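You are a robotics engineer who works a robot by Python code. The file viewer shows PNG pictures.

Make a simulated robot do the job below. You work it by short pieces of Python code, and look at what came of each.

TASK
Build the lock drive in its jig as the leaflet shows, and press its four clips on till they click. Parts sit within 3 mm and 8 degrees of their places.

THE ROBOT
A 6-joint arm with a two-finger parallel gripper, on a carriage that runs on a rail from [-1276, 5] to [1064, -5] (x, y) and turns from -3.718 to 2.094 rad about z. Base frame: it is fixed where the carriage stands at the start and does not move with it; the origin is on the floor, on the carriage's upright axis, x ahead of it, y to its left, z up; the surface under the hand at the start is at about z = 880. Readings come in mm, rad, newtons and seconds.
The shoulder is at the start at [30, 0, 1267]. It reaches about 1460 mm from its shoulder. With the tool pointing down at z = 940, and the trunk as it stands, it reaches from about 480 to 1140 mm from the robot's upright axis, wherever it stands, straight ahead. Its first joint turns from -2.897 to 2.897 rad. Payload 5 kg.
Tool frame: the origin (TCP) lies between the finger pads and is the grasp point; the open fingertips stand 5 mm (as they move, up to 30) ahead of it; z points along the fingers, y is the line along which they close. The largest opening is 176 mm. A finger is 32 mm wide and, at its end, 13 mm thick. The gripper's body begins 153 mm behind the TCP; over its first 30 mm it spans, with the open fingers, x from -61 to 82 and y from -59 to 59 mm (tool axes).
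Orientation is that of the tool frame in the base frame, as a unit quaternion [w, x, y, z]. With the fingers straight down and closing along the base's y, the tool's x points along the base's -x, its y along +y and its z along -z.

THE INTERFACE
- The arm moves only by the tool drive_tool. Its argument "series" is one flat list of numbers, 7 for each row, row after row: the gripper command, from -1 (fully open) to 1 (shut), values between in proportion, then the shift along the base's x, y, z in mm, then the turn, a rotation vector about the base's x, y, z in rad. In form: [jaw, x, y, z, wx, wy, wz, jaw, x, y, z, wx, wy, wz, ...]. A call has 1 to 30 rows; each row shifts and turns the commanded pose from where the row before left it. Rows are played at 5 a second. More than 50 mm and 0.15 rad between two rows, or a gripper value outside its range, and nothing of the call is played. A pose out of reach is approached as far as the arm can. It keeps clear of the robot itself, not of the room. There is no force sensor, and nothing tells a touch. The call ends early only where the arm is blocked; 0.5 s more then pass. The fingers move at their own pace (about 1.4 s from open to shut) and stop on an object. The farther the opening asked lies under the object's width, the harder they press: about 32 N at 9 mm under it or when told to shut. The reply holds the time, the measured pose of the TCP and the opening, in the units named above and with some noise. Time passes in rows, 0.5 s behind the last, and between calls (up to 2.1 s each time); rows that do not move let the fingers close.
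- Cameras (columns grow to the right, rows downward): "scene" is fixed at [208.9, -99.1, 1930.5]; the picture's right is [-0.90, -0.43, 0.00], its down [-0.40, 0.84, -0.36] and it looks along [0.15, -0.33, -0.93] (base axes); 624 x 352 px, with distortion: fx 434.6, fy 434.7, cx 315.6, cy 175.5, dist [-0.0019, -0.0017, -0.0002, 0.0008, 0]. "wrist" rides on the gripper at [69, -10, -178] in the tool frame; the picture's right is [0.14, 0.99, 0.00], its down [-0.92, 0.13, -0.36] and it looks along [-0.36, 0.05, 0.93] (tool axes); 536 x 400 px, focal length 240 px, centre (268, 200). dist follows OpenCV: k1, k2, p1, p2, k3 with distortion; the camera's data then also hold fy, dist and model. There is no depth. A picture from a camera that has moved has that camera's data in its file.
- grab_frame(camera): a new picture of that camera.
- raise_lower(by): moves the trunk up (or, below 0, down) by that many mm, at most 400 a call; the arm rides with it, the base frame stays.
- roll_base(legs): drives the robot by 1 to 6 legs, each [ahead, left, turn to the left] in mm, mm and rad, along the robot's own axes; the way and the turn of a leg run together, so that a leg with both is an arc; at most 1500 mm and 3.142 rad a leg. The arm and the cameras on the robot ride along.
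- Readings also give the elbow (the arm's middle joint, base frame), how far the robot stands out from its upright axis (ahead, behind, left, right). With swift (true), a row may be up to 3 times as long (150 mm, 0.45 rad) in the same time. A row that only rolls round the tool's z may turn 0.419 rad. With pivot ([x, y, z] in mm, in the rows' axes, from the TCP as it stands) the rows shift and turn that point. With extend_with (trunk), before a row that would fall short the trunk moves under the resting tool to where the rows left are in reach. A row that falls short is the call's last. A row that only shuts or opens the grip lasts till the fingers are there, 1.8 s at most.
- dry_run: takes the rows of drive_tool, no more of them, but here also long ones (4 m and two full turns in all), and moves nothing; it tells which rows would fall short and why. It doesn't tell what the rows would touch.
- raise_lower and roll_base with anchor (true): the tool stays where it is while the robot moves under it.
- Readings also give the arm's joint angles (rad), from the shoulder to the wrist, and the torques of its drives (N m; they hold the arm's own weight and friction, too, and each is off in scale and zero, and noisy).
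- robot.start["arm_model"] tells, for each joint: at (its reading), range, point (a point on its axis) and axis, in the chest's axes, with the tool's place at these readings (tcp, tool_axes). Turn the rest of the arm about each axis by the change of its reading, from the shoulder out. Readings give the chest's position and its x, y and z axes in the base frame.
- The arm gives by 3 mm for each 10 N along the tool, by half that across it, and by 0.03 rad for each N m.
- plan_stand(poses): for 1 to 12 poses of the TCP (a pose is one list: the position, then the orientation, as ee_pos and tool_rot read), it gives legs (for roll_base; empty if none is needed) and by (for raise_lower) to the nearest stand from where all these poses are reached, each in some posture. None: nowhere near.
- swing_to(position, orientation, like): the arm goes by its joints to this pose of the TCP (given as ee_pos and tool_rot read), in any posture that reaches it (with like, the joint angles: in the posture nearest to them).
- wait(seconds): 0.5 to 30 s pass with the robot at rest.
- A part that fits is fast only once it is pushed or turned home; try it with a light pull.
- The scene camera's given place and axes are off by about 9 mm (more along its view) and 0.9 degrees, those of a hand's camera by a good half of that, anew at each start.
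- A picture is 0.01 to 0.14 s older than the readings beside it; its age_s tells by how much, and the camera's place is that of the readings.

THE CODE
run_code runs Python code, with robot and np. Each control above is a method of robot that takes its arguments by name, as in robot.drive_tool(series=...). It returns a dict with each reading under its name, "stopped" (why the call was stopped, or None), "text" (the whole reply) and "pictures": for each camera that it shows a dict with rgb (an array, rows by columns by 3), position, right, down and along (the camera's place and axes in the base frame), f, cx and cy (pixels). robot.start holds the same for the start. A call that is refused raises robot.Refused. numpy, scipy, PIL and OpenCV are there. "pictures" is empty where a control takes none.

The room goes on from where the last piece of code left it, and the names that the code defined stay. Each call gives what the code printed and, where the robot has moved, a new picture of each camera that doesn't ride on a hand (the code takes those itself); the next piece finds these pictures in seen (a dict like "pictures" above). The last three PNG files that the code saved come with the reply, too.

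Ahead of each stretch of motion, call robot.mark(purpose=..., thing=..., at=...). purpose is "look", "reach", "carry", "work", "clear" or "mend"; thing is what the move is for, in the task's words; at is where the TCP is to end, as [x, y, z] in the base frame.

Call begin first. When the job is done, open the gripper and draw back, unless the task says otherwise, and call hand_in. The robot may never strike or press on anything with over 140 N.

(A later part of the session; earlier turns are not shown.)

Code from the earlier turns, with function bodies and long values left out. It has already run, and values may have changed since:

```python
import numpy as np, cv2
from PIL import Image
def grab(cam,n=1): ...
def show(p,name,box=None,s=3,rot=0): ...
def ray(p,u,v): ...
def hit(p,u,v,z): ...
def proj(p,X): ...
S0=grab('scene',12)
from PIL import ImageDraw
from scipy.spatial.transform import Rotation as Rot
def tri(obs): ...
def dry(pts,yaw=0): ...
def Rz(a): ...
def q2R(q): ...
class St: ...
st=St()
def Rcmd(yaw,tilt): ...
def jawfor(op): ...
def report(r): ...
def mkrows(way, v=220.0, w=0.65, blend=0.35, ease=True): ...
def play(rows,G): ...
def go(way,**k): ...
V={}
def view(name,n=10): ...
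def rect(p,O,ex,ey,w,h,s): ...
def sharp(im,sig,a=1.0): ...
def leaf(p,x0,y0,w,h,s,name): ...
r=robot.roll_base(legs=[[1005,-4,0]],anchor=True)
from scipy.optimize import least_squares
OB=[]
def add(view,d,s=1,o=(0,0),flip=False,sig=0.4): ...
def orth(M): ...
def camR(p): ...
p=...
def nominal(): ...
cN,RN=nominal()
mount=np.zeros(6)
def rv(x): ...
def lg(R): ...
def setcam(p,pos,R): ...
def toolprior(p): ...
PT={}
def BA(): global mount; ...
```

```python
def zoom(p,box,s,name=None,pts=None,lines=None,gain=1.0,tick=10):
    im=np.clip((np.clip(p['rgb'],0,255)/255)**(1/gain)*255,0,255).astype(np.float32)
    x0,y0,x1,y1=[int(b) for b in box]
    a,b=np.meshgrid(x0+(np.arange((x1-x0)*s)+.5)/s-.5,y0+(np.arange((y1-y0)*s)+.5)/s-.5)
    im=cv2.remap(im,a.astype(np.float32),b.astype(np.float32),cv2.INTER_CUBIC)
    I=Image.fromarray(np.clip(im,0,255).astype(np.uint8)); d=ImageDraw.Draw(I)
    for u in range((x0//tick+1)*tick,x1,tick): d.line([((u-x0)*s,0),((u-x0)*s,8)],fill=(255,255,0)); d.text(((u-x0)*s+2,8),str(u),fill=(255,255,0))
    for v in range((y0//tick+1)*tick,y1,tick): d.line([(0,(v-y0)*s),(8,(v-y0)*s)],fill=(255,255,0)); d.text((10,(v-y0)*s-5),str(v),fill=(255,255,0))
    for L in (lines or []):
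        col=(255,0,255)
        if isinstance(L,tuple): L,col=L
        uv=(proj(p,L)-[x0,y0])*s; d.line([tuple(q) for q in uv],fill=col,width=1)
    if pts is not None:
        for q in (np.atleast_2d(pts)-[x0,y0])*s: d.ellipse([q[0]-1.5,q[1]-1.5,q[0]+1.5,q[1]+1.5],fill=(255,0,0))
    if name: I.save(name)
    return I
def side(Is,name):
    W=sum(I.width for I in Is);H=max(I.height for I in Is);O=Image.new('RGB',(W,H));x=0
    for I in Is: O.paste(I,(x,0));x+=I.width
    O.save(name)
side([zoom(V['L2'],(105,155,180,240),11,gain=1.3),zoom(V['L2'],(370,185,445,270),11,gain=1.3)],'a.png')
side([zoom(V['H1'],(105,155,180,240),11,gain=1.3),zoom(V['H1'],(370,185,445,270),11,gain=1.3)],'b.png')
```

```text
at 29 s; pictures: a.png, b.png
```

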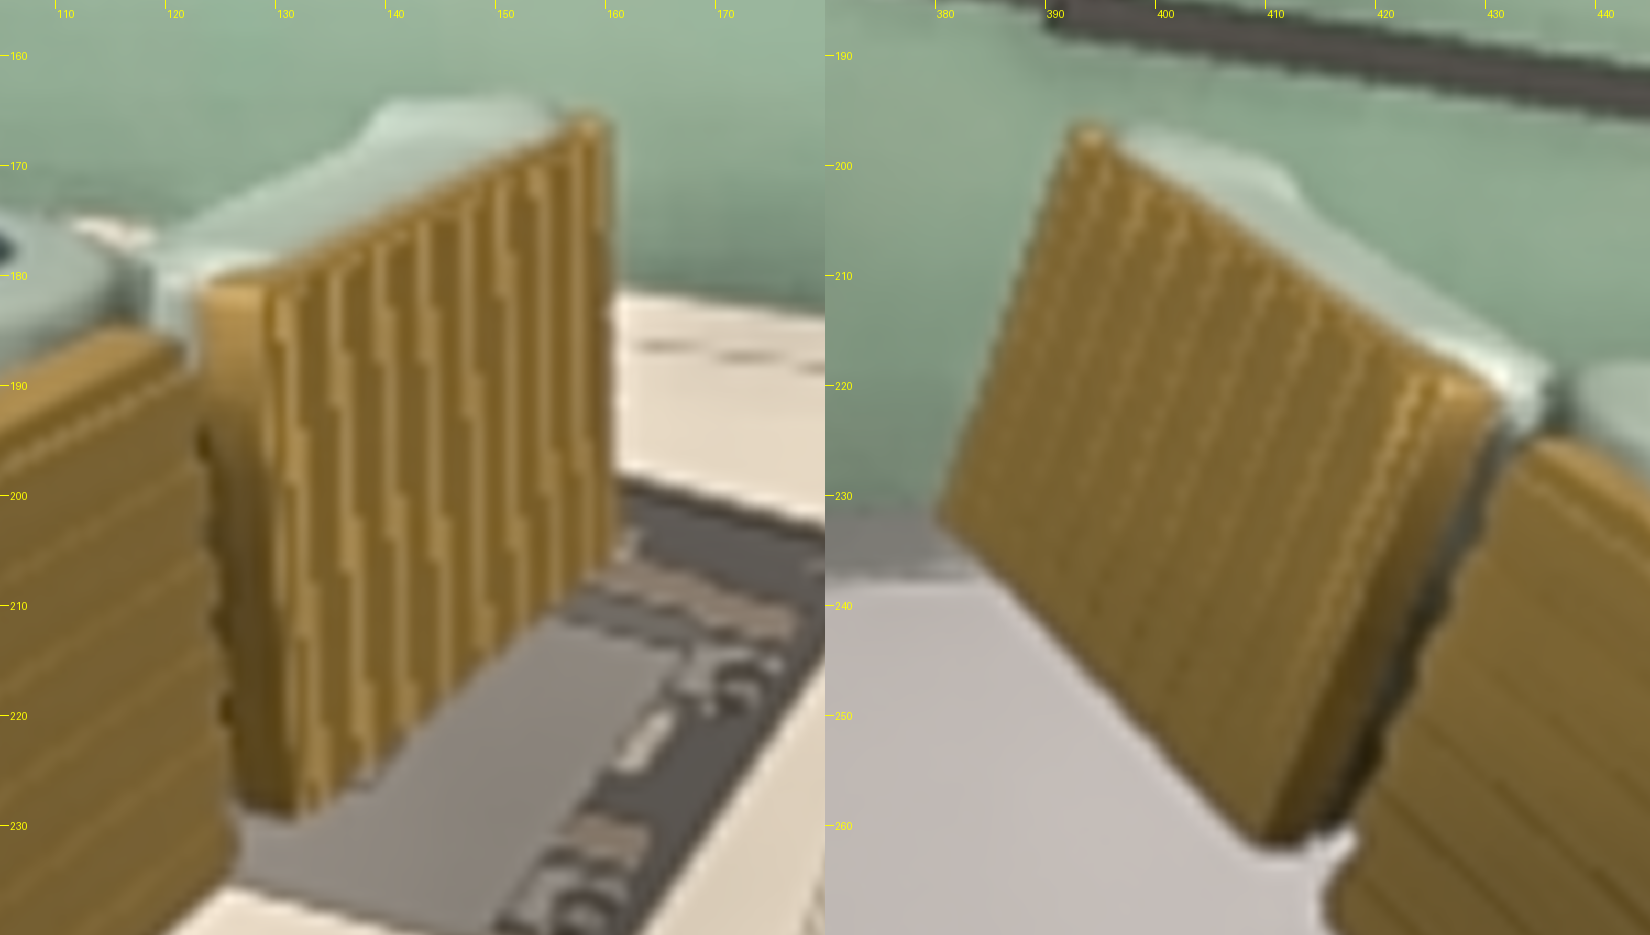

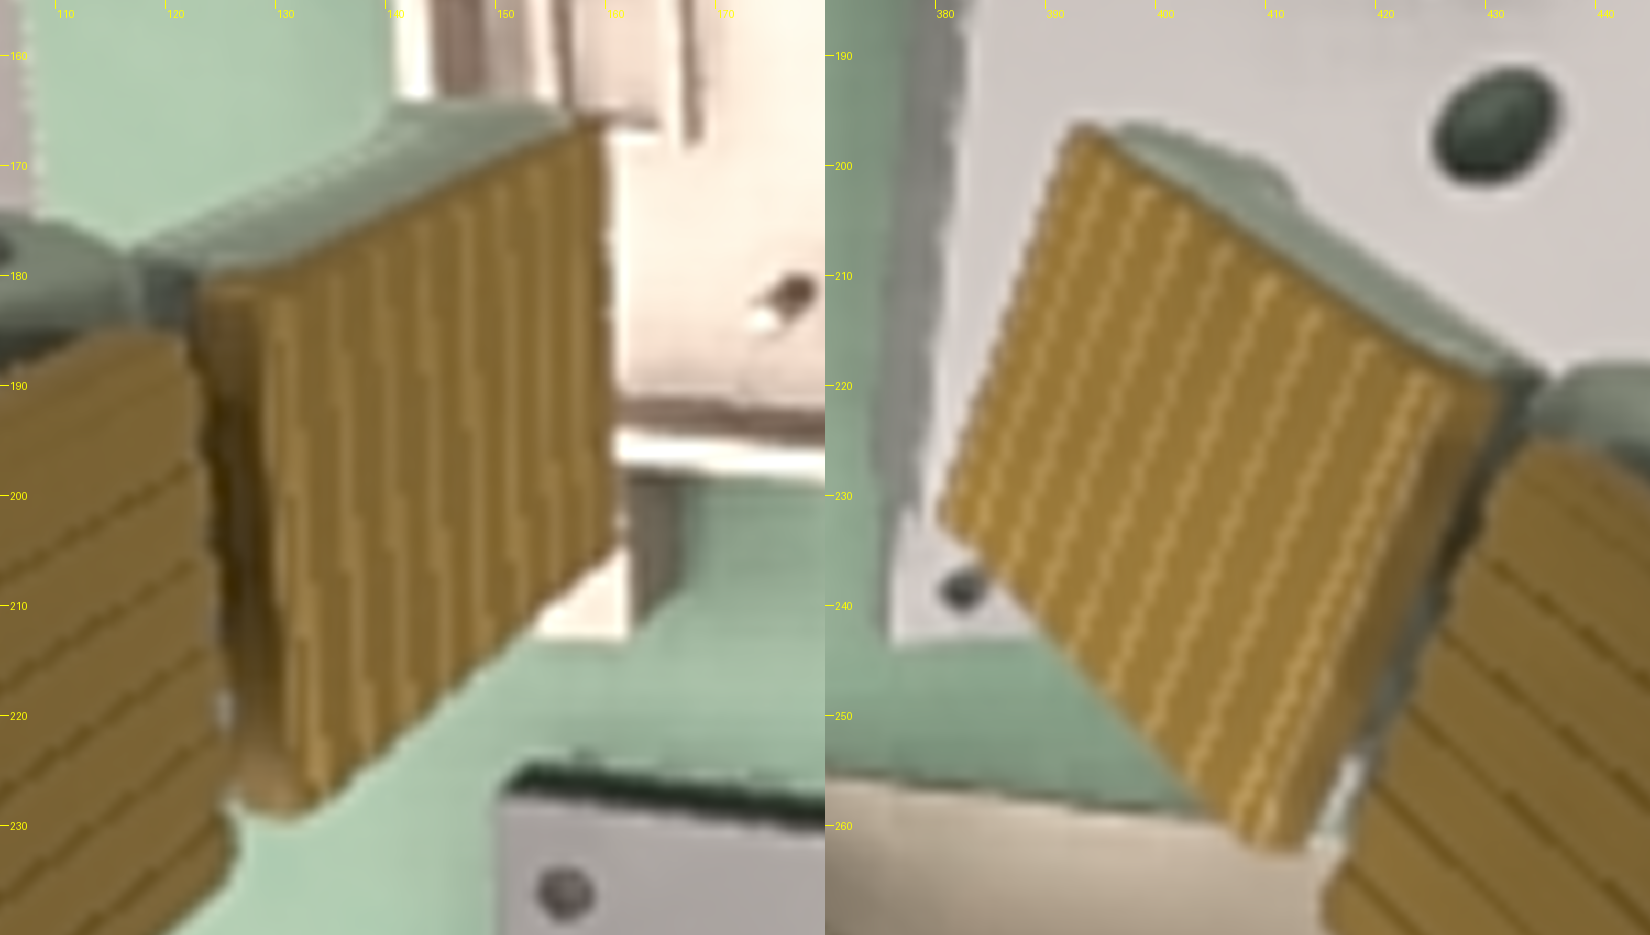

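```python
fo=np.array([[160.2,165.3],[161.3,204.8],[129.0,181.0],[132.0,230.5],[392.5,196.0],[380.0,232.3],[426.5,220.0],[409.5,263.2]])
def toolcam(m):
    p=dict(f=240.,cx=268.,cy=200.); setcam(p,cN+m[:3],rv(m[3:6])@RN); return p
def ff(x):
    m=np.r_[x[:3],mount[3:]+x[6:9]]; w,zr,dy=x[3:6]
    X=np.array([[sx*w,sy*(88.1+(dy if z!=5 else 0)),z] for sy in(-1,1) for z in(5,zr) for sx in(1,-1)])
    return np.r_[(proj(toolcam(m),X)-fo).ravel(),x[6:9]/0.0015*0.4,dy/3]
s=least_squares(ff,[0,0,0,15,-35,0,0,0,0]); print(s.x.round(3),s.fun.round(2),cN)
```

```text
[ -2.726  -5.809  10.275  15.879 -36.357   0.844  -0.      0.001   0.   ] [ 0.15 -0.21  0.03  0.05 -0.4   0.41  0.28 -0.26  0.19  0.08  0.06 -0.07  0.48 -0.06 -0.72 -0.   -0.07  0.17  0.01  0.28] [  69.03274821   -9.87514925 -178.11437493]
at 29 s; pictures: none, as the robot has not moved
```

```python
import inspect
MP=(np.array([-2.7,-5.8,10.3]),np.array([0.4,0.4,0.3]))
def BA(verbose=True):
    global mount
    views=sorted({o[0] for o in OB}); names=sorted({o[1] for o in OB})
    names=[n for n in names if sum(o[1]==n for o in OB)>1]; ob=[o for o in OB if o[1] in names]
    X0=[tri([(V[o[0]],o[2],o[3]) for o in ob if o[1]==n])[0] for n in names]
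    pri={k:toolprior(V[k]) for k in views if 'tp' in V[k]}
    vi=np.array([views.index(o[0]) for o in ob]); ni=np.array([names.index(o[1]) for o in ob]); uv=np.array([o[2:4] for o in ob]); sg=np.array([o[4] for o in ob])
    K=np.array([[V[k]['f'],V[k]['cx'],V[k]['cy']] for k in views])[vi]
    def cams(x):
        C=[];Rs=[]
        for i,k in enumerate(views):
            d=x[6+6*i:12+6*i]
            if k in pri:
                t=pri[k][0]+d[:3];R=rv(d[3:])@pri[k][1]; V[k]['T']=(t,R)
                C.append(t+R@(cN+x[:3]));Rs.append(R@rv(x[3:6])@RN)
            else: C.append(V[k]['raw'][0]+d[:3]);Rs.append(rv(d[3:])@V[k]['raw'][1])
        return np.array(C),np.array(Rs)
    n0=6+6*len(views)
    def f(x):
        C,Rs=cams(x);X=x[n0:].reshape(-1,3)
        c=np.einsum('ij,ijk->ik',X[ni]-C[vi],Rs[vi]); e=(c[:,:2]/c[:,2:]*K[:,:1]+K[:,1:]-uv)/sg[:,None]
        pr=[(x[:3]-MP[0])/MP[1],x[3:6]/0.008]
        for i,k in enumerate(views):
            d=x[6+6*i:12+6*i]; pr+= [d[:3]/0.6,d[3:]/0.0013] if k in pri else [d[:3]/10,d[3:]/0.015]
        return np.r_[e.ravel(),np.concatenate(pr)]
    s=least_squares(f,np.r_[MP[0],np.zeros(n0-3),np.ravel(X0)],loss='soft_l1',f_scale=2,x_scale='jac')
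    x=s.x;mount=x[:6];C,Rs=cams(x); sd=np.sqrt(np.diag(np.linalg.inv(s.jac.T@s.jac)))
    print('mount',mount.round(4),sd[:6].round(4)); e=f(x)[:2*len(ob)].reshape(-1,2); print('rms',e.std(),[(o[0],o[1],ee.round(1)) for o,ee in zip(ob,e) if abs(ee).max()>2.5])
    for i,k in enumerate(views):
        setcam(V[k],C[i],Rs[i])
        if not verbose: continue
        if k in pri:
            t,R=V[k]['T']; print(k,'vs ee',(t-V[k]['tp']).round(1),lg(R@V[k]['tR'].T).round(4),'vs cam',(t-pri[k][2]).round(1),lg(R@pri[k][3].T).round(4))
        else: print(k,x[6+6*i:12+6*i].round(4))
    for i,n in enumerate(names): PT[n]=x[n0+3*i:n0+3*i+3]
add('H1',dict(hpp=(449,157),hpm=(791,197),hmm=(768,688),ppp=(454,80),ppm=(745,117),pmm=(728,742)),3.4,sig=0.6)
add('H0',dict(hpp=(444,140),hpm=(793,179),hmm=(771,679),ppp=(449,60),ppm=(745,97),pmm=(730,732)),3.4,sig=0.6)
add('S',dict(hpm=(447,788),hpp=(255,1088),hmm=(948,990),ppm=(358,772),ppp=(207,1008),gpp=(531,594),gpm=(683,404),gmm=(1237,647),gmp=(1104,846)),8,(100,30),sig=0.5)
BA()
for n in PT: print(n,PT[n].round(1),end='; ')
print([hit(V['H1'],u/3.4,v/3.4,880).round(1) for u,v in[(330,200),(440,1240),(700,45),(1700,212)]])
side([zoom(V['H1'],(135,215,265,365),8),zoom(V['L2'],(100,10,200,60),8)],'a.png')
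```

```text
mount [-2.569  -5.9585 10.3036 -0.0001 -0.0012  0.0018] [0.3594 0.3721 0.2999 0.0012 0.0011 0.0015]
rms 0.49937556067922334 []
H0 vs ee [ 1.   0.3 -1.2] [0.0005 0.0026 0.0014] vs cam [-0.4  0.5  0.4] [-0.0005  0.0022  0.001 ]
H1 vs ee [ 0.3 -0.2  1.4] [-0.     -0.0023 -0.    ] vs cam [-0.4 -0.9  0.6] [-0.0013 -0.0012  0.0005]
L1 vs ee [ 0.8 -0.6 -0.3] [ 0.0004 -0.0003 -0.0003] vs cam [-0.5  1.  -0.3] [-0.0003  0.0003 -0.0025]
L2 vs ee [-1.   0.3  0.4] [ 0.0006  0.     -0.0003] vs cam [-0.1 -0.3 -0.9] [0.0002 0.0007 0.0008]
S [-11.7069   8.205    3.8276  -0.009    0.0037  -0.0035]
start vs ee [0.4 0.6 0.5] [ 0.0005 -0.0013 -0.0008] vs cam [-0.1 -0.9 -0.3] [-0.0005  0.0004  0.0002]
LBL [ 549.5 -622.2  882.6]; LBR [ 128.9 -621.1  883.4]; b1 [ 463.1 -532.   887.6]; b2 [ 423.3 -532.   887.3]; b3 [ 383.1 -531.6  886.8]; blk [ 471.9 -585.7  897.2]; blue [ 254.3 -500.4  908.5]; cap [ 186.1 -583.6  896.9]; ch [ 671.7 -715.9  895.9]; cmm [ 606.1 -764.5  883.3]; cmp [ 587.4 -675.7  881.6]; cpm [ 827.1 -716.4  884.3]; cpp [ 807.9 -626.5  884.1]; gmm [ 601.4 -576.5  882.1]; gmp [ 602.4 -484.7  891.8]; gpm [ 828.8 -580.9  876.8]; gpp [ 829.8 -487.9  887. ]; jmm [ 303.2 -455.3  888.4]; jmp [ 303.4 -307.2  889.2]; jpm [ 543.5 -456.3  889.6]; jpp [ 543.6 -307.8  889.3]; orange [  82.9 -618.8  892. ]; pinA [ 277.4 -564.5  898.3]; pinB [ 563.2 -387.   898.7]; pinC [ 108.3 -347.9  898.8]; ring [ 225.1 -331.8  884.1]; s1 [ 743.4 -363.5  887.8]; s2 [ 710.4 -364.7  896.5]; s3 [ 674.3 -365.8  905.5]; white [ 333.8 -507.3  888.6]; y1 [  94.5 -431.5  891.6]; y2 [ 216.2 -255.3  891.1]; hmm [ 620.3 -416.2  896.6]; hpm [ 810.4 -410.   893.7]; hpp [ 805.5 -289.9  896.6]; pmm [ 571.6 -392.9  856.2]; ppm [ 828.  -396.   914.4]; ppp [ 824.9 -302.8  915.6]; [array([ 787.6, -236.7,  880. ]),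 array([ 214.8, -238.5,  880. ]), array([ 854.6, -371.9,  880. ]), array([ 853.9, -746.3,  880. ])]
at 29 s; pictures: a.png
```

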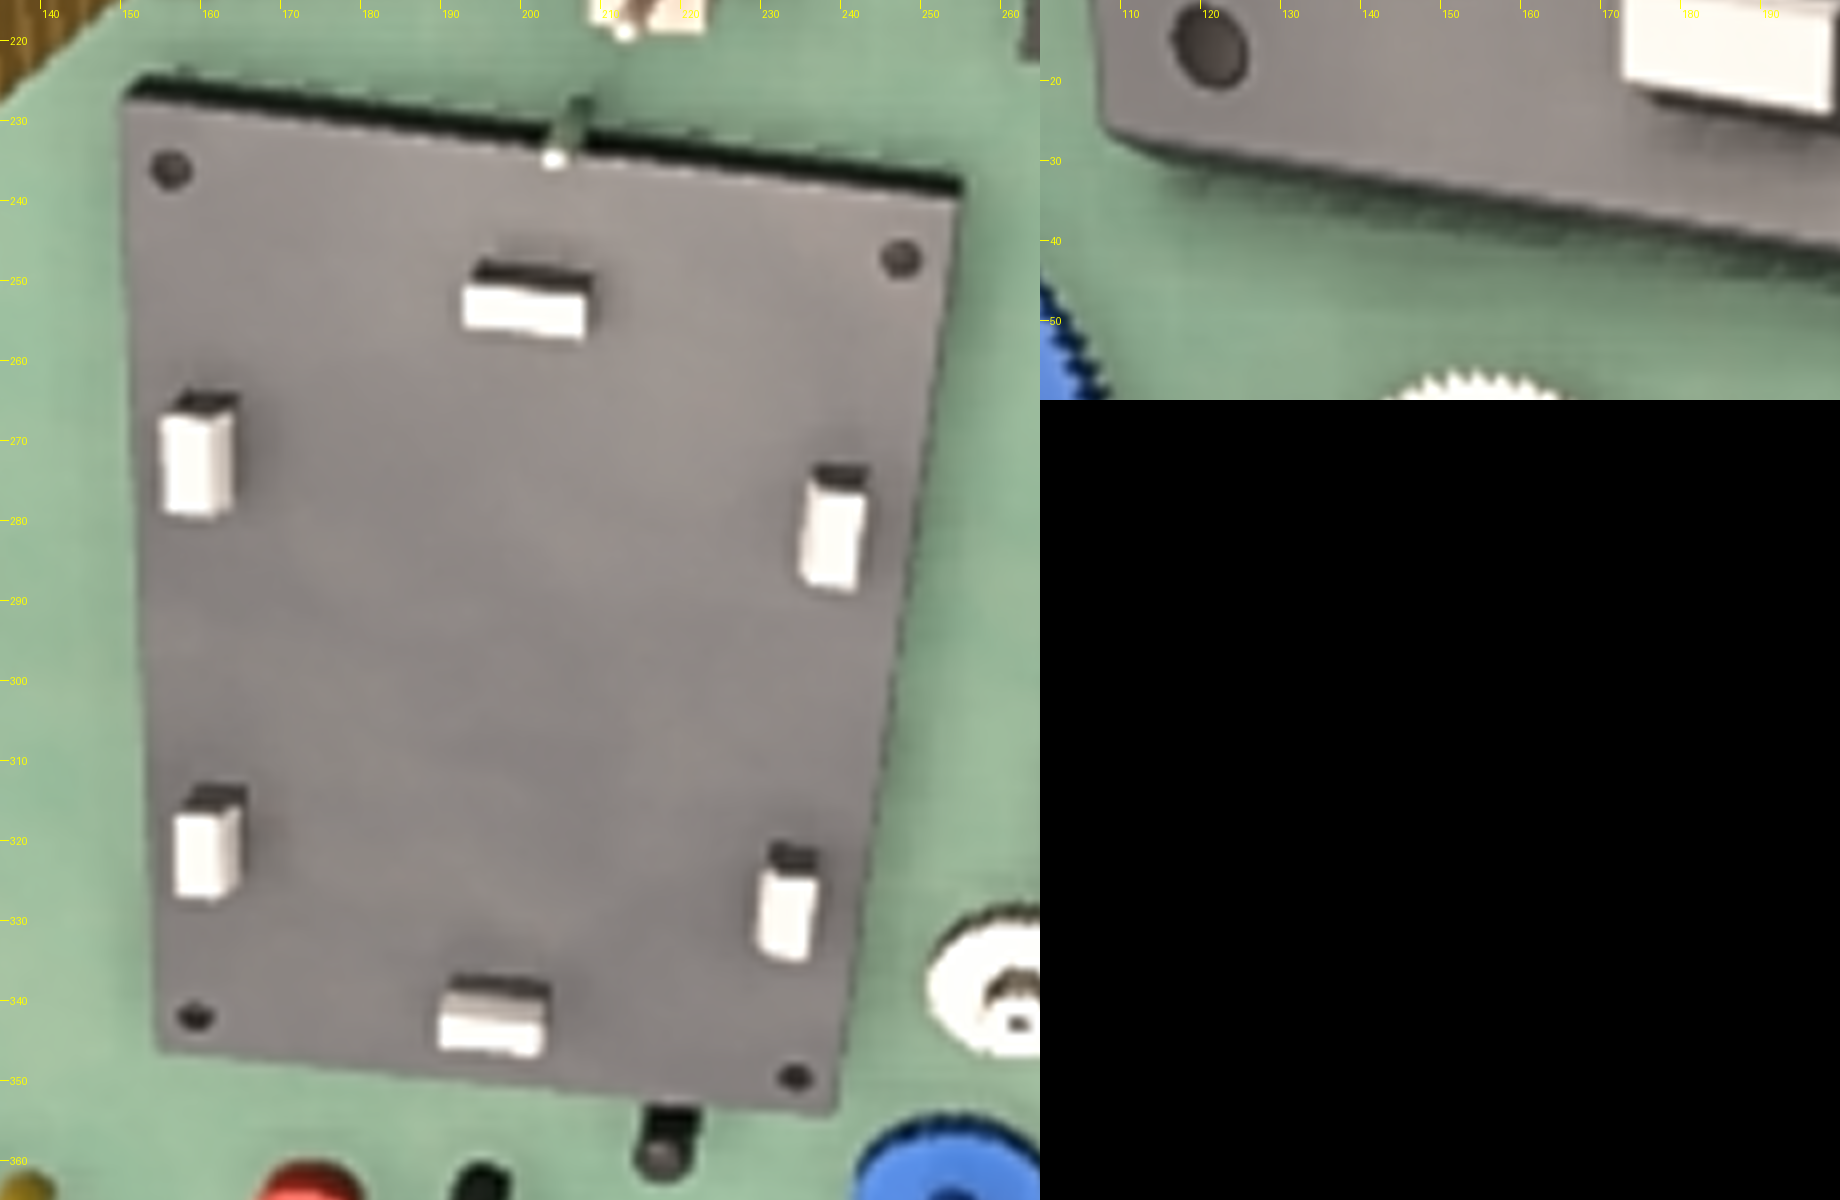

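```python
OB[:]=[o for o in OB if o[1]!='pmm']
def fk(q,chest):
    m=robot.start['arm_model']; R=np.array(m['tool_axes']).T; t=np.array(m['tcp'])
    for i in range(6,-1,-1):
        a=np.array(m['axis'][i]); 
        if not a.any(): continue
        Q=rv(a/np.linalg.norm(a)*(q[i]-m['at'][i])); P=np.array(m['point'][i]); t=P+Q@(t-P); R=Q@R
    return t+chest,R
def view(name,n=12):
    p=grab('wrist',n); r=st.last
    p['tp']=np.array(r['ee_pos'],float); p['tR']=q2R(r['tool_rot']); p['open']=r['opening']; p['cmd']=(st.p.copy(),st.yaw,st.tilt.copy()); p['q']=r['joint angles']; p['base']=r['robot x, y, heading']; p['r']={k:v for k,v in r.items() if k!='pictures'}
    p['raw']=(np.array(p['position']),camR(p)); V[name]=p
    t,R,t2,R2=toolprior(p); settool(p,t,R)
    print(name,'mean err',(t-st.p).round(1),lg(R@Rcmd(st.yaw,st.tilt).T).round(4),'torq',r['joint torques'])
    return p
def settool(p,t,R):
    p['T']=(t,R); setcam(p,t+R@(cN+mount[:3]),R@rv(mount[3:])@RN)
robot.mark(purpose='reach',thing='housing',at=[713,-353,903])
r=go([((713,-353,965),-np.pi+0.035,146)])
p=view('H2',16); zoom(p,(0,0,536,400),3,'a.png',tick=20)
```

```text
t 30.7 pos [713.1, -354.7, 966.6] err [ 0.1 -1.7  1.6] rot err [ 0.     0.    -0.001] open 146.0 stopped None
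H2 mean err [ 0.5 -1.4  1.3] [ 0.0001 -0.0008 -0.0007] torq [0.14, -69.14, 0.6, -5.83, 0.93, 0.65, 0.7]
at 31 s; pictures: scene, a.png
```

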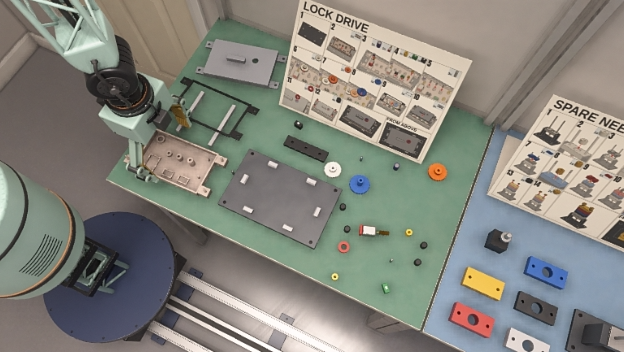

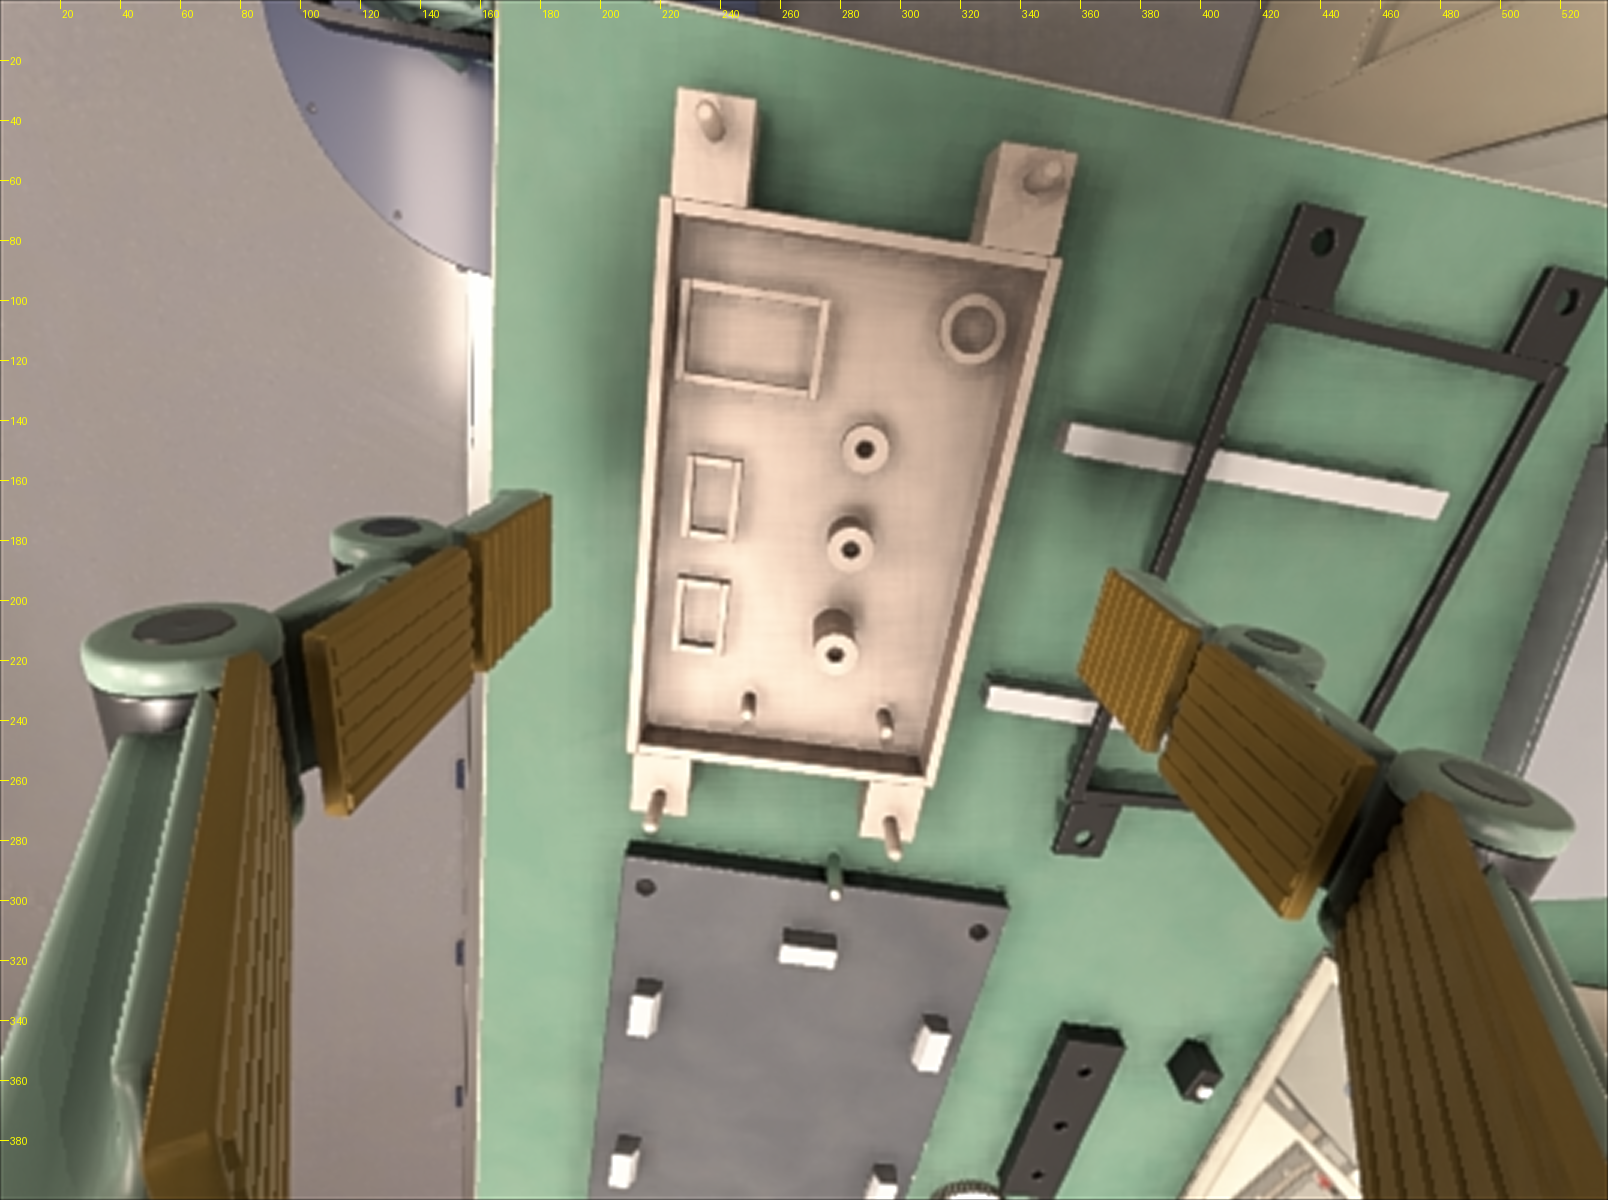

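```python
add('H2',dict(s1=(865,448),s2=(851,549),s3=(835,654),hpp=(661,196),hpm=(1061,258),hmm=(933,787),hmp=(627,751),jpp=(645,887),jpm=(978,932),b1=(1084,1072),b2=(1060,1126),b3=(1038,1175),blk=(1205,1092),pinB=(836,895),gpp=(1323,241),gpm=(1568,301),gmp=(1083,837),ppp=(706,110),ppm=(1053,172),pmm=(896,854),pmp=(650,826)),3,sig=0.45)
add('H1',dict(pmm=(724,742)),3.4,sig=0.6)
add('S',dict(hmp=(775,1305)),8,(100,30),sig=0.5)
BA()
for n in 's1 s2 s3 hpp hpm hmm hmp ppp ppm pmm jpp jpm jmm jmp pinB gpp gpm gmp gmm'.split(): print(n,PT[n].round(1),end='; ')
def tipfit(uv,op):
    def f(x):
        X=np.array([[sx*15.9+x[1],sy*(op/2+x[3])+x[2],x[0]] for sy in(-1,1) for sx in(1,-1)])
        return np.r_[(proj(toolcam(mount),X)-uv).ravel(),x[3]/0.3*0.4]
    s=least_squares(f,[20,0,0,0]); print('\ntip z,dx,dy,dop',s.x.round(2),s.fun.round(2))
tipfit(np.array([[551,494],[551,607],[1112,567],[1077,668]])/3,146)
tipfit(fo[[0,1,4,5]],176.2)
for k in('H1','H2'):
    t,R=fk(V[k]['q'],np.array([1007.7,-4.8,1266.5])); print(t-V[k]['T'][0],lg(R@V[k]['T'][1].T))
for k in('start','L1','L2','H0'):
    t,R=fk(V[k]['q'],np.array([0,0,1266.5])); print(t-V[k]['T'][0],lg(R@V[k]['T'][1].T))
zoom(V['H2'],(200,20,370,160),10,'a.png',gain=0.8);zoom(V['H2'],(195,140,345,300),10,'b.png',gain=0.8)
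```

```text
mount [-2.5718 -6.0036 10.304   0.0002 -0.0011  0.0011] [0.3516 0.3746 0.2999 0.0012 0.0011 0.0014]
rms 0.5078351475909273 [('S', 'white', array([-0.3,  2.5]))]
H0 vs ee [ 0.8  0.4 -1.2] [0.0006 0.003  0.0013] vs cam [-0.6  0.6  0.5] [-0.0005  0.0025  0.0009]
H1 vs ee [ 0.1 -0.2  1.5] [ 0.0001 -0.0019 -0.0001] vs cam [-0.6 -0.8  0.6] [-0.0012 -0.0009  0.0004]
H2 vs ee [ 0.8  0.2 -0.5] [ 0.0001 -0.0012  0.0008] vs cam [ 0.1 -0.4  0.1] [-0.0001  0.0004  0.0002]
L1 vs ee [ 0.8 -0.6 -0.2] [ 0.0004 -0.0003 -0.0004] vs cam [-0.5  1.  -0.3] [-0.0003  0.0002 -0.0026]
L2 vs ee [-1.1  0.3  0.5] [ 0.0006  0.     -0.0004] vs cam [-0.2 -0.2 -0.9] [0.0002 0.0007 0.0007]
S [-12.7568   6.9831   4.234   -0.008    0.003   -0.0028]
start vs ee [0.4 0.6 0.6] [ 0.0006 -0.0013 -0.001 ] vs cam [-0.1 -0.9 -0.2] [-0.0004  0.0004  0.    ]
s1 [ 743.2 -363.4  888.3]; s2 [ 710.1 -364.7  897.1]; s3 [ 674.1 -365.7  905.9]; hpp [ 805.4 -289.6  896.5]; hpm [ 810.1 -409.7  893.9]; hmm [ 619.8 -415.8  896.8]; hmp [ 615.7 -295.9  897.2]; ppp [ 824.6 -302.8  916. ]; ppm [ 827.5 -395.5  913.5]; pmm [ 602.  -402.2  917.3]; jpp [ 543.4 -307.8  889.6]; jpm [ 543.3 -456.2  889.6]; jmm [ 303.  -455.3  888.6]; jmp [ 303.1 -307.3  889.4]; pinB [ 563.1 -387.2  899.8]; gpp [ 828.6 -487.3  891.1]; gpm [ 827.7 -579.1  881.3]; gmp [ 602.3 -484.6  891.6]; gmm [ 601.2 -576.3  882.2]; 
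tip z,dx,dy,dop [13.04  1.29 -0.54  0.31] [ 0.42 -0.95 -0.04 -0.33 -0.53 -0.21  0.15  1.61  0.41]

tip z,dx,dy,dop [ 5.13  0.03 -0.44  0.02] [ 0.08 -0.22 -0.04  0.04  0.05  0.16 -0.09  0.04  0.03]
[-1.61235548  0.79526348 -1.17965312] [0.0010419  0.00071583 0.00078332]
[-1.55119247 -0.08720056 -0.7893981 ] [-0.00069766 -0.00007368  0.00079993]
[-0.39591848 -0.83400455 -0.69948483] [-0.00019342 -0.00041354  0.00089974]
[-0.34371897 -0.81648646  0.39436672] [-0.00198673 -0.00163364 -0.00063358]
[-0.98954482 -0.78263885  0.49981623] [ 0.00013303 -0.00052947 -0.00003468]
[-1.29877709 -0.29093904 -1.04537847] [ 0.0005947  -0.00186427  0.00068376]
at 31 s; pictures: a.png, b.png
```

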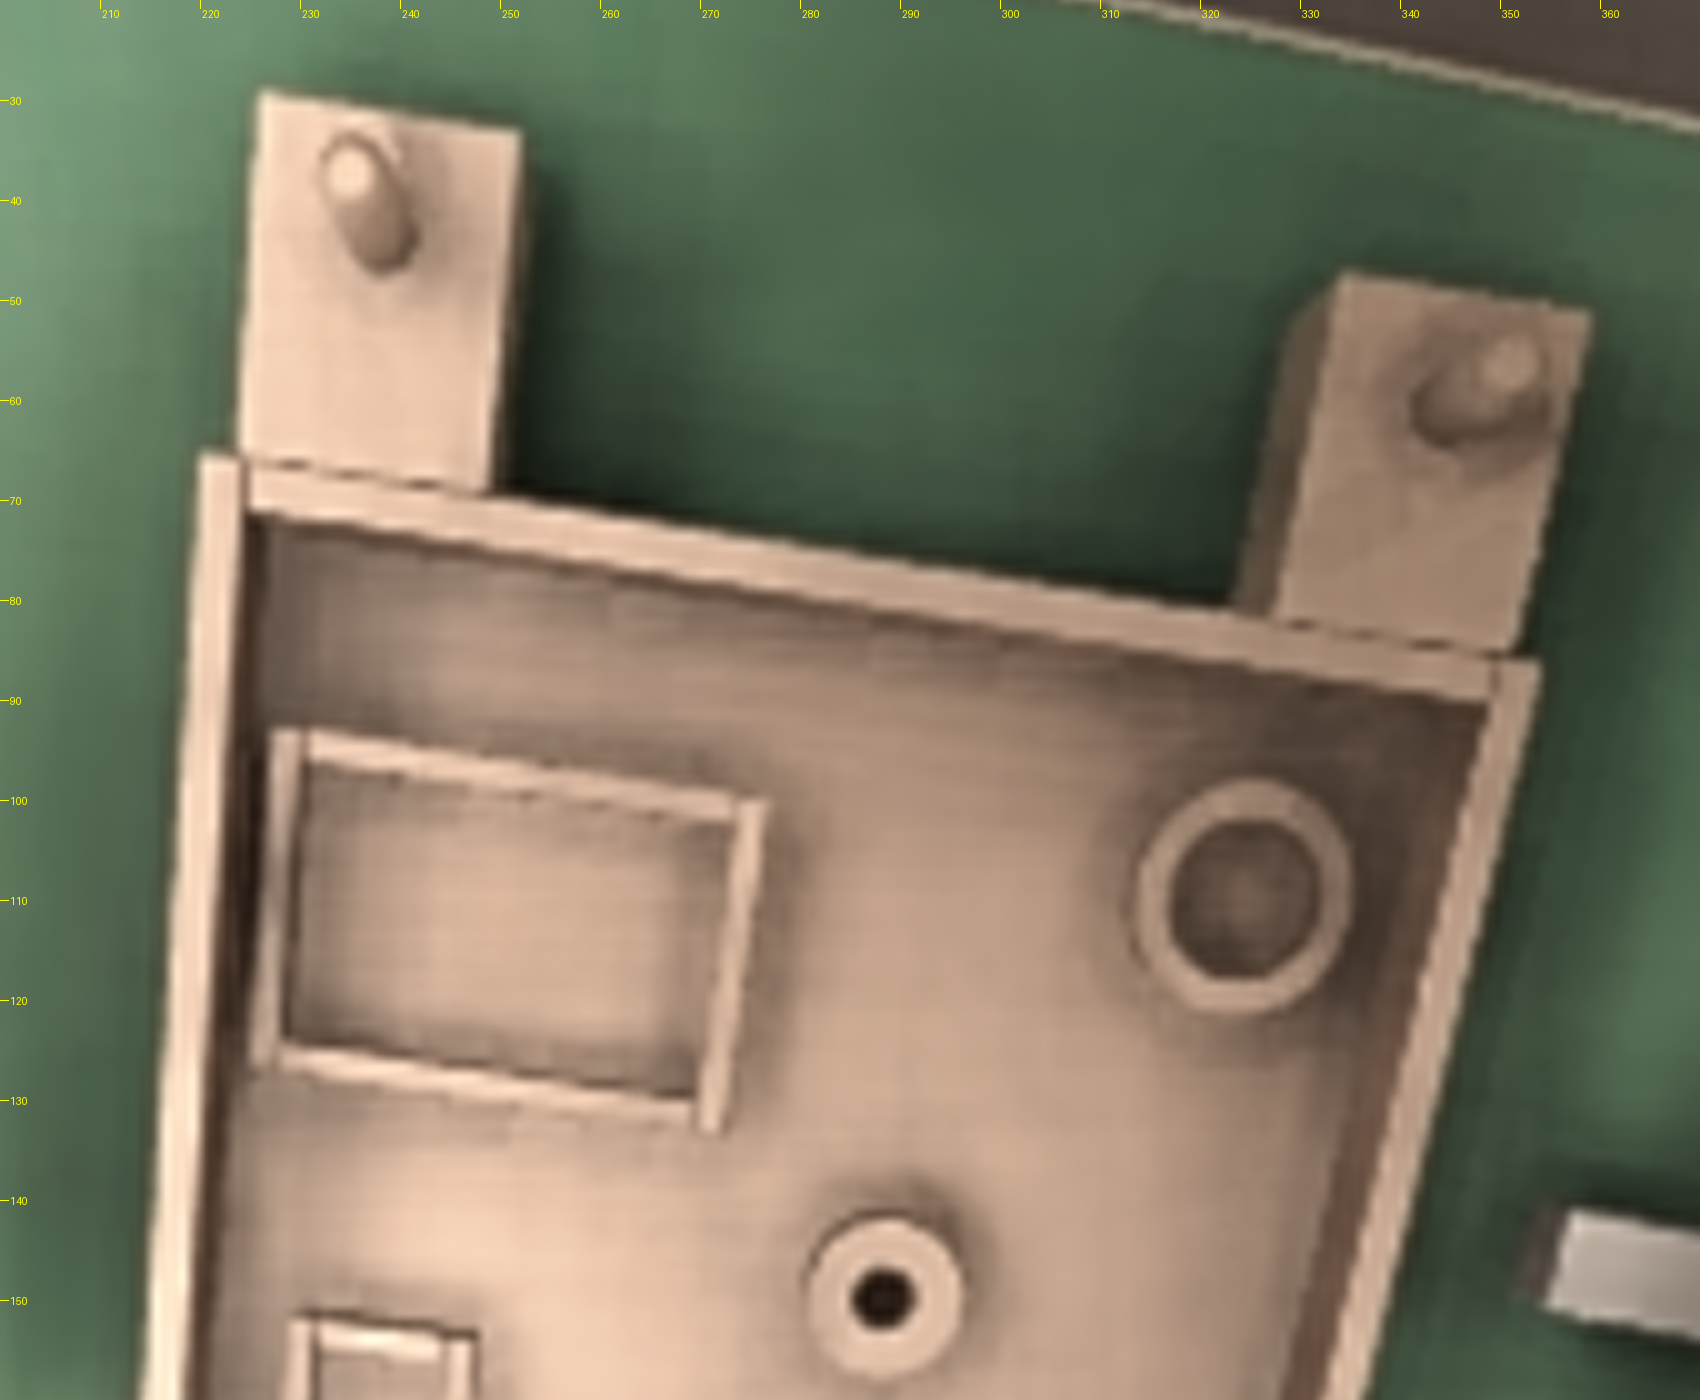

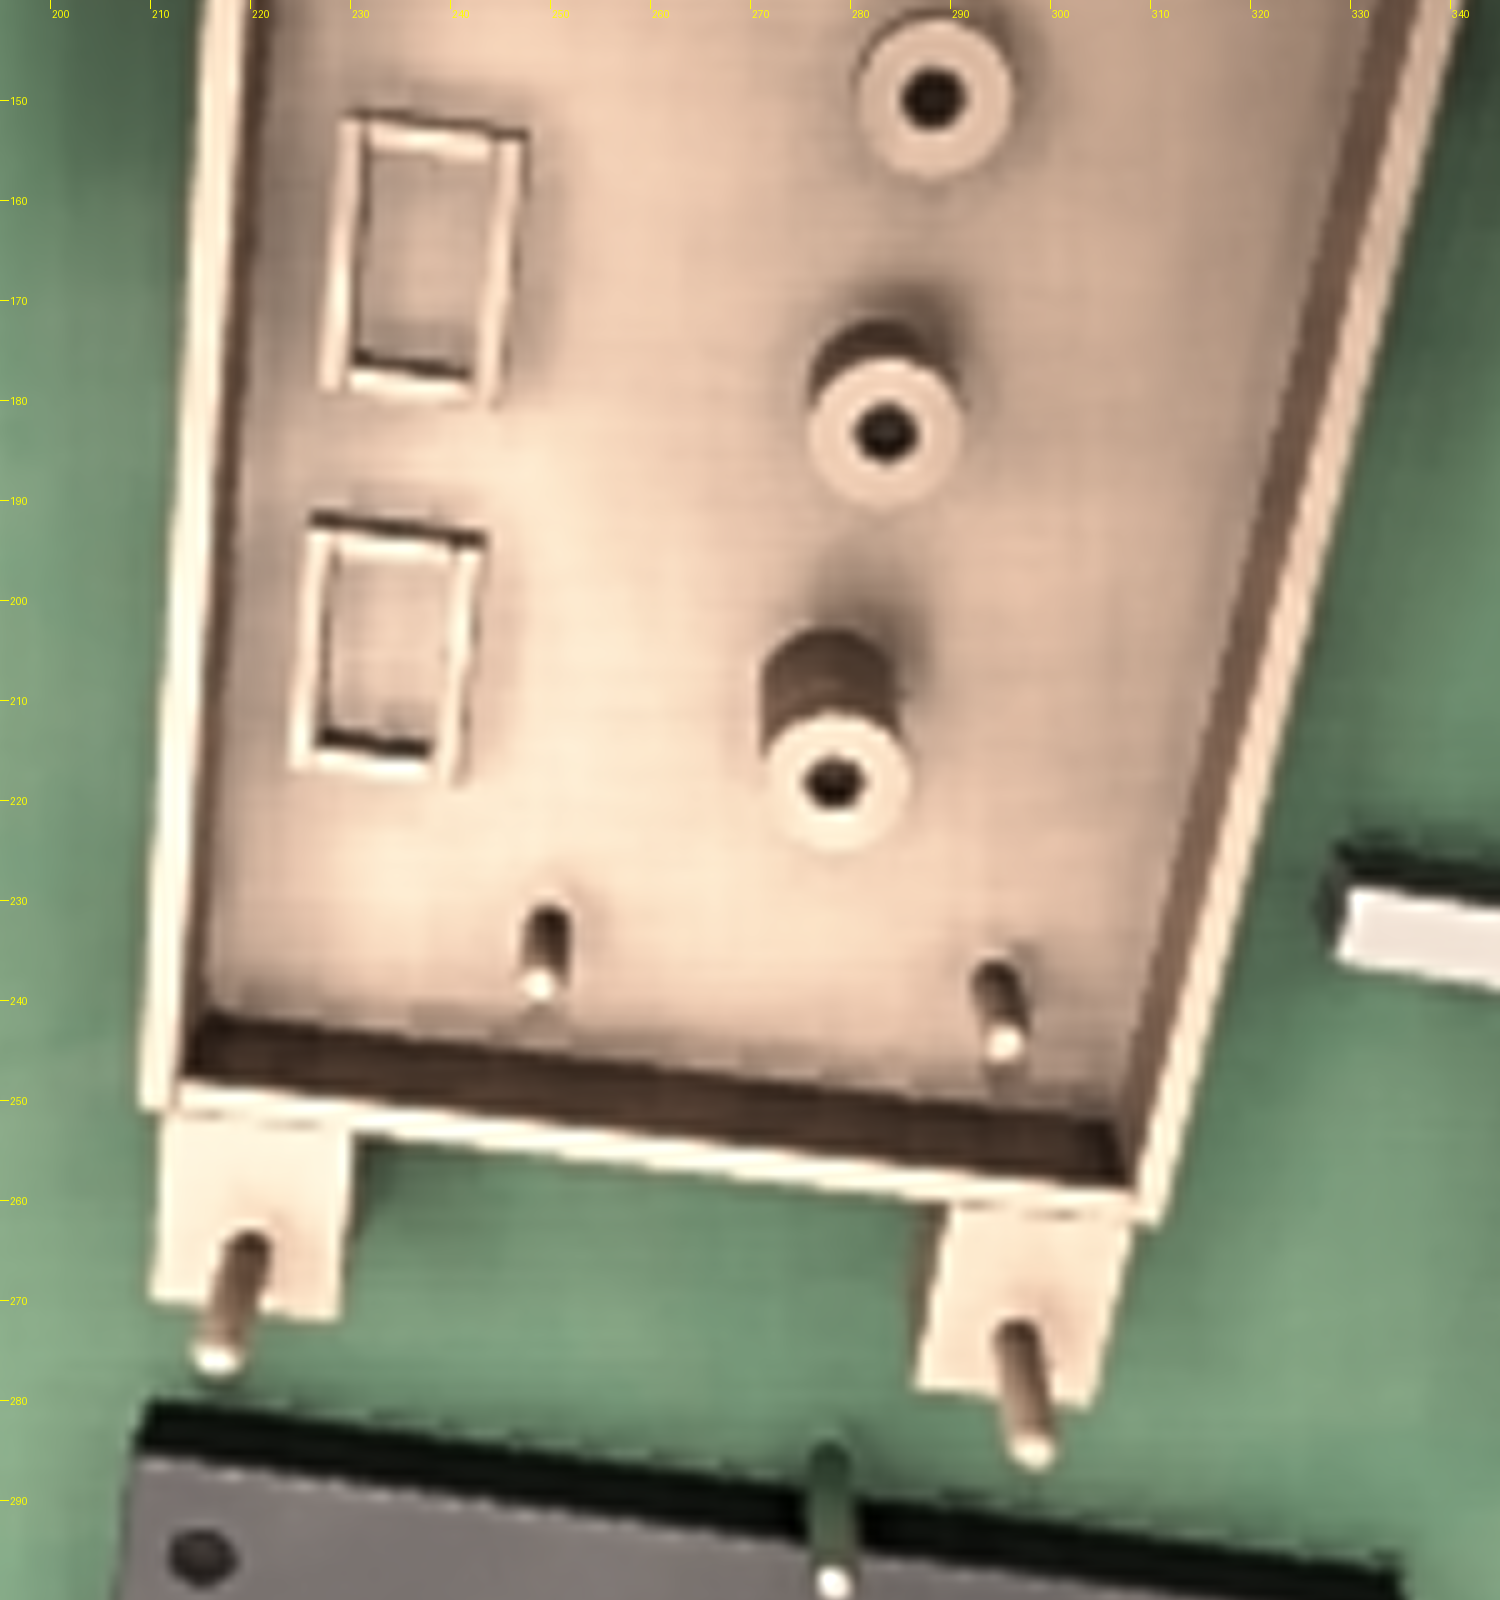

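```python
def grip(op,hold=0):
    j=jawfor(op) if op>0 else 1.0
    r=robot.drive_tool(series=[j,0,0,0,0,0,0]*(1+hold)); st.jaw=j; report(r); return r
r=go([((712,-351.7,920),-np.pi+0.033,136),((712,-351.7,901.5),None,134)],v=120)
p=view('H3',8)
r=grip(108)
p=view('H4',12); side([zoom(V['H3'],(100,0,436,400),3,tick=20),zoom(p,(100,0,436,400),3,tick=20)],'a.png')
```

```text
t 32.3 pos [713.4, -351.7, 903.3] err [1.4 0.  1.8] rot err [-0.     0.002  0.003] open 139.8 stopped None
H3 mean err [ 1.4 -0.5  1.9] [0.0002 0.0019 0.0019] torq [0.25, -72.58, 0.25, -1.77, 0.8, 0.76, 0.79]
t 32.9 pos [713.2, -351.9, 903.2] err [ 1.2 -0.2  1.7] rot err [-0.     0.002  0.003] open 120.0 stopped None
H4 mean err [ 1.2 -0.7  1.8] [-0.0001  0.002   0.0018] torq [1.84, -74.8, 0.42, -2.26, 0.08, 0.83, 1.1]
at 33 s; pictures: scene
```

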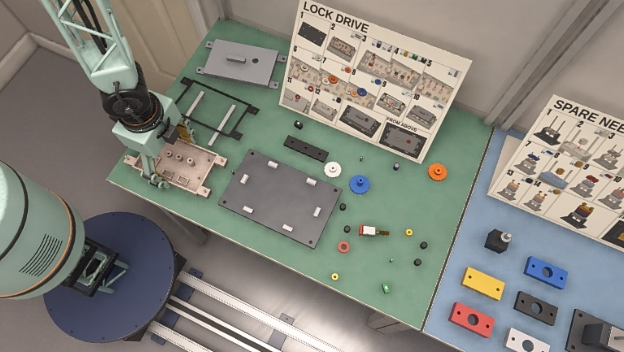

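```python
zoom(V['H4'],(60,0,476,400),4,'a.png',tick=20)
side([zoom(V['H2'],(140,155,200,235),12,gain=1.3),zoom(V['H2'],(350,180,410,260),12,gain=1.3)],'b.png')
side([zoom(V['H4'],(160,150,220,230),12,gain=1.3),zoom(V['H4'],(330,170,390,250),12,gain=1.3)],'c.png')
```

```text
at 33 s; pictures: a.png, b.png, c.png
```

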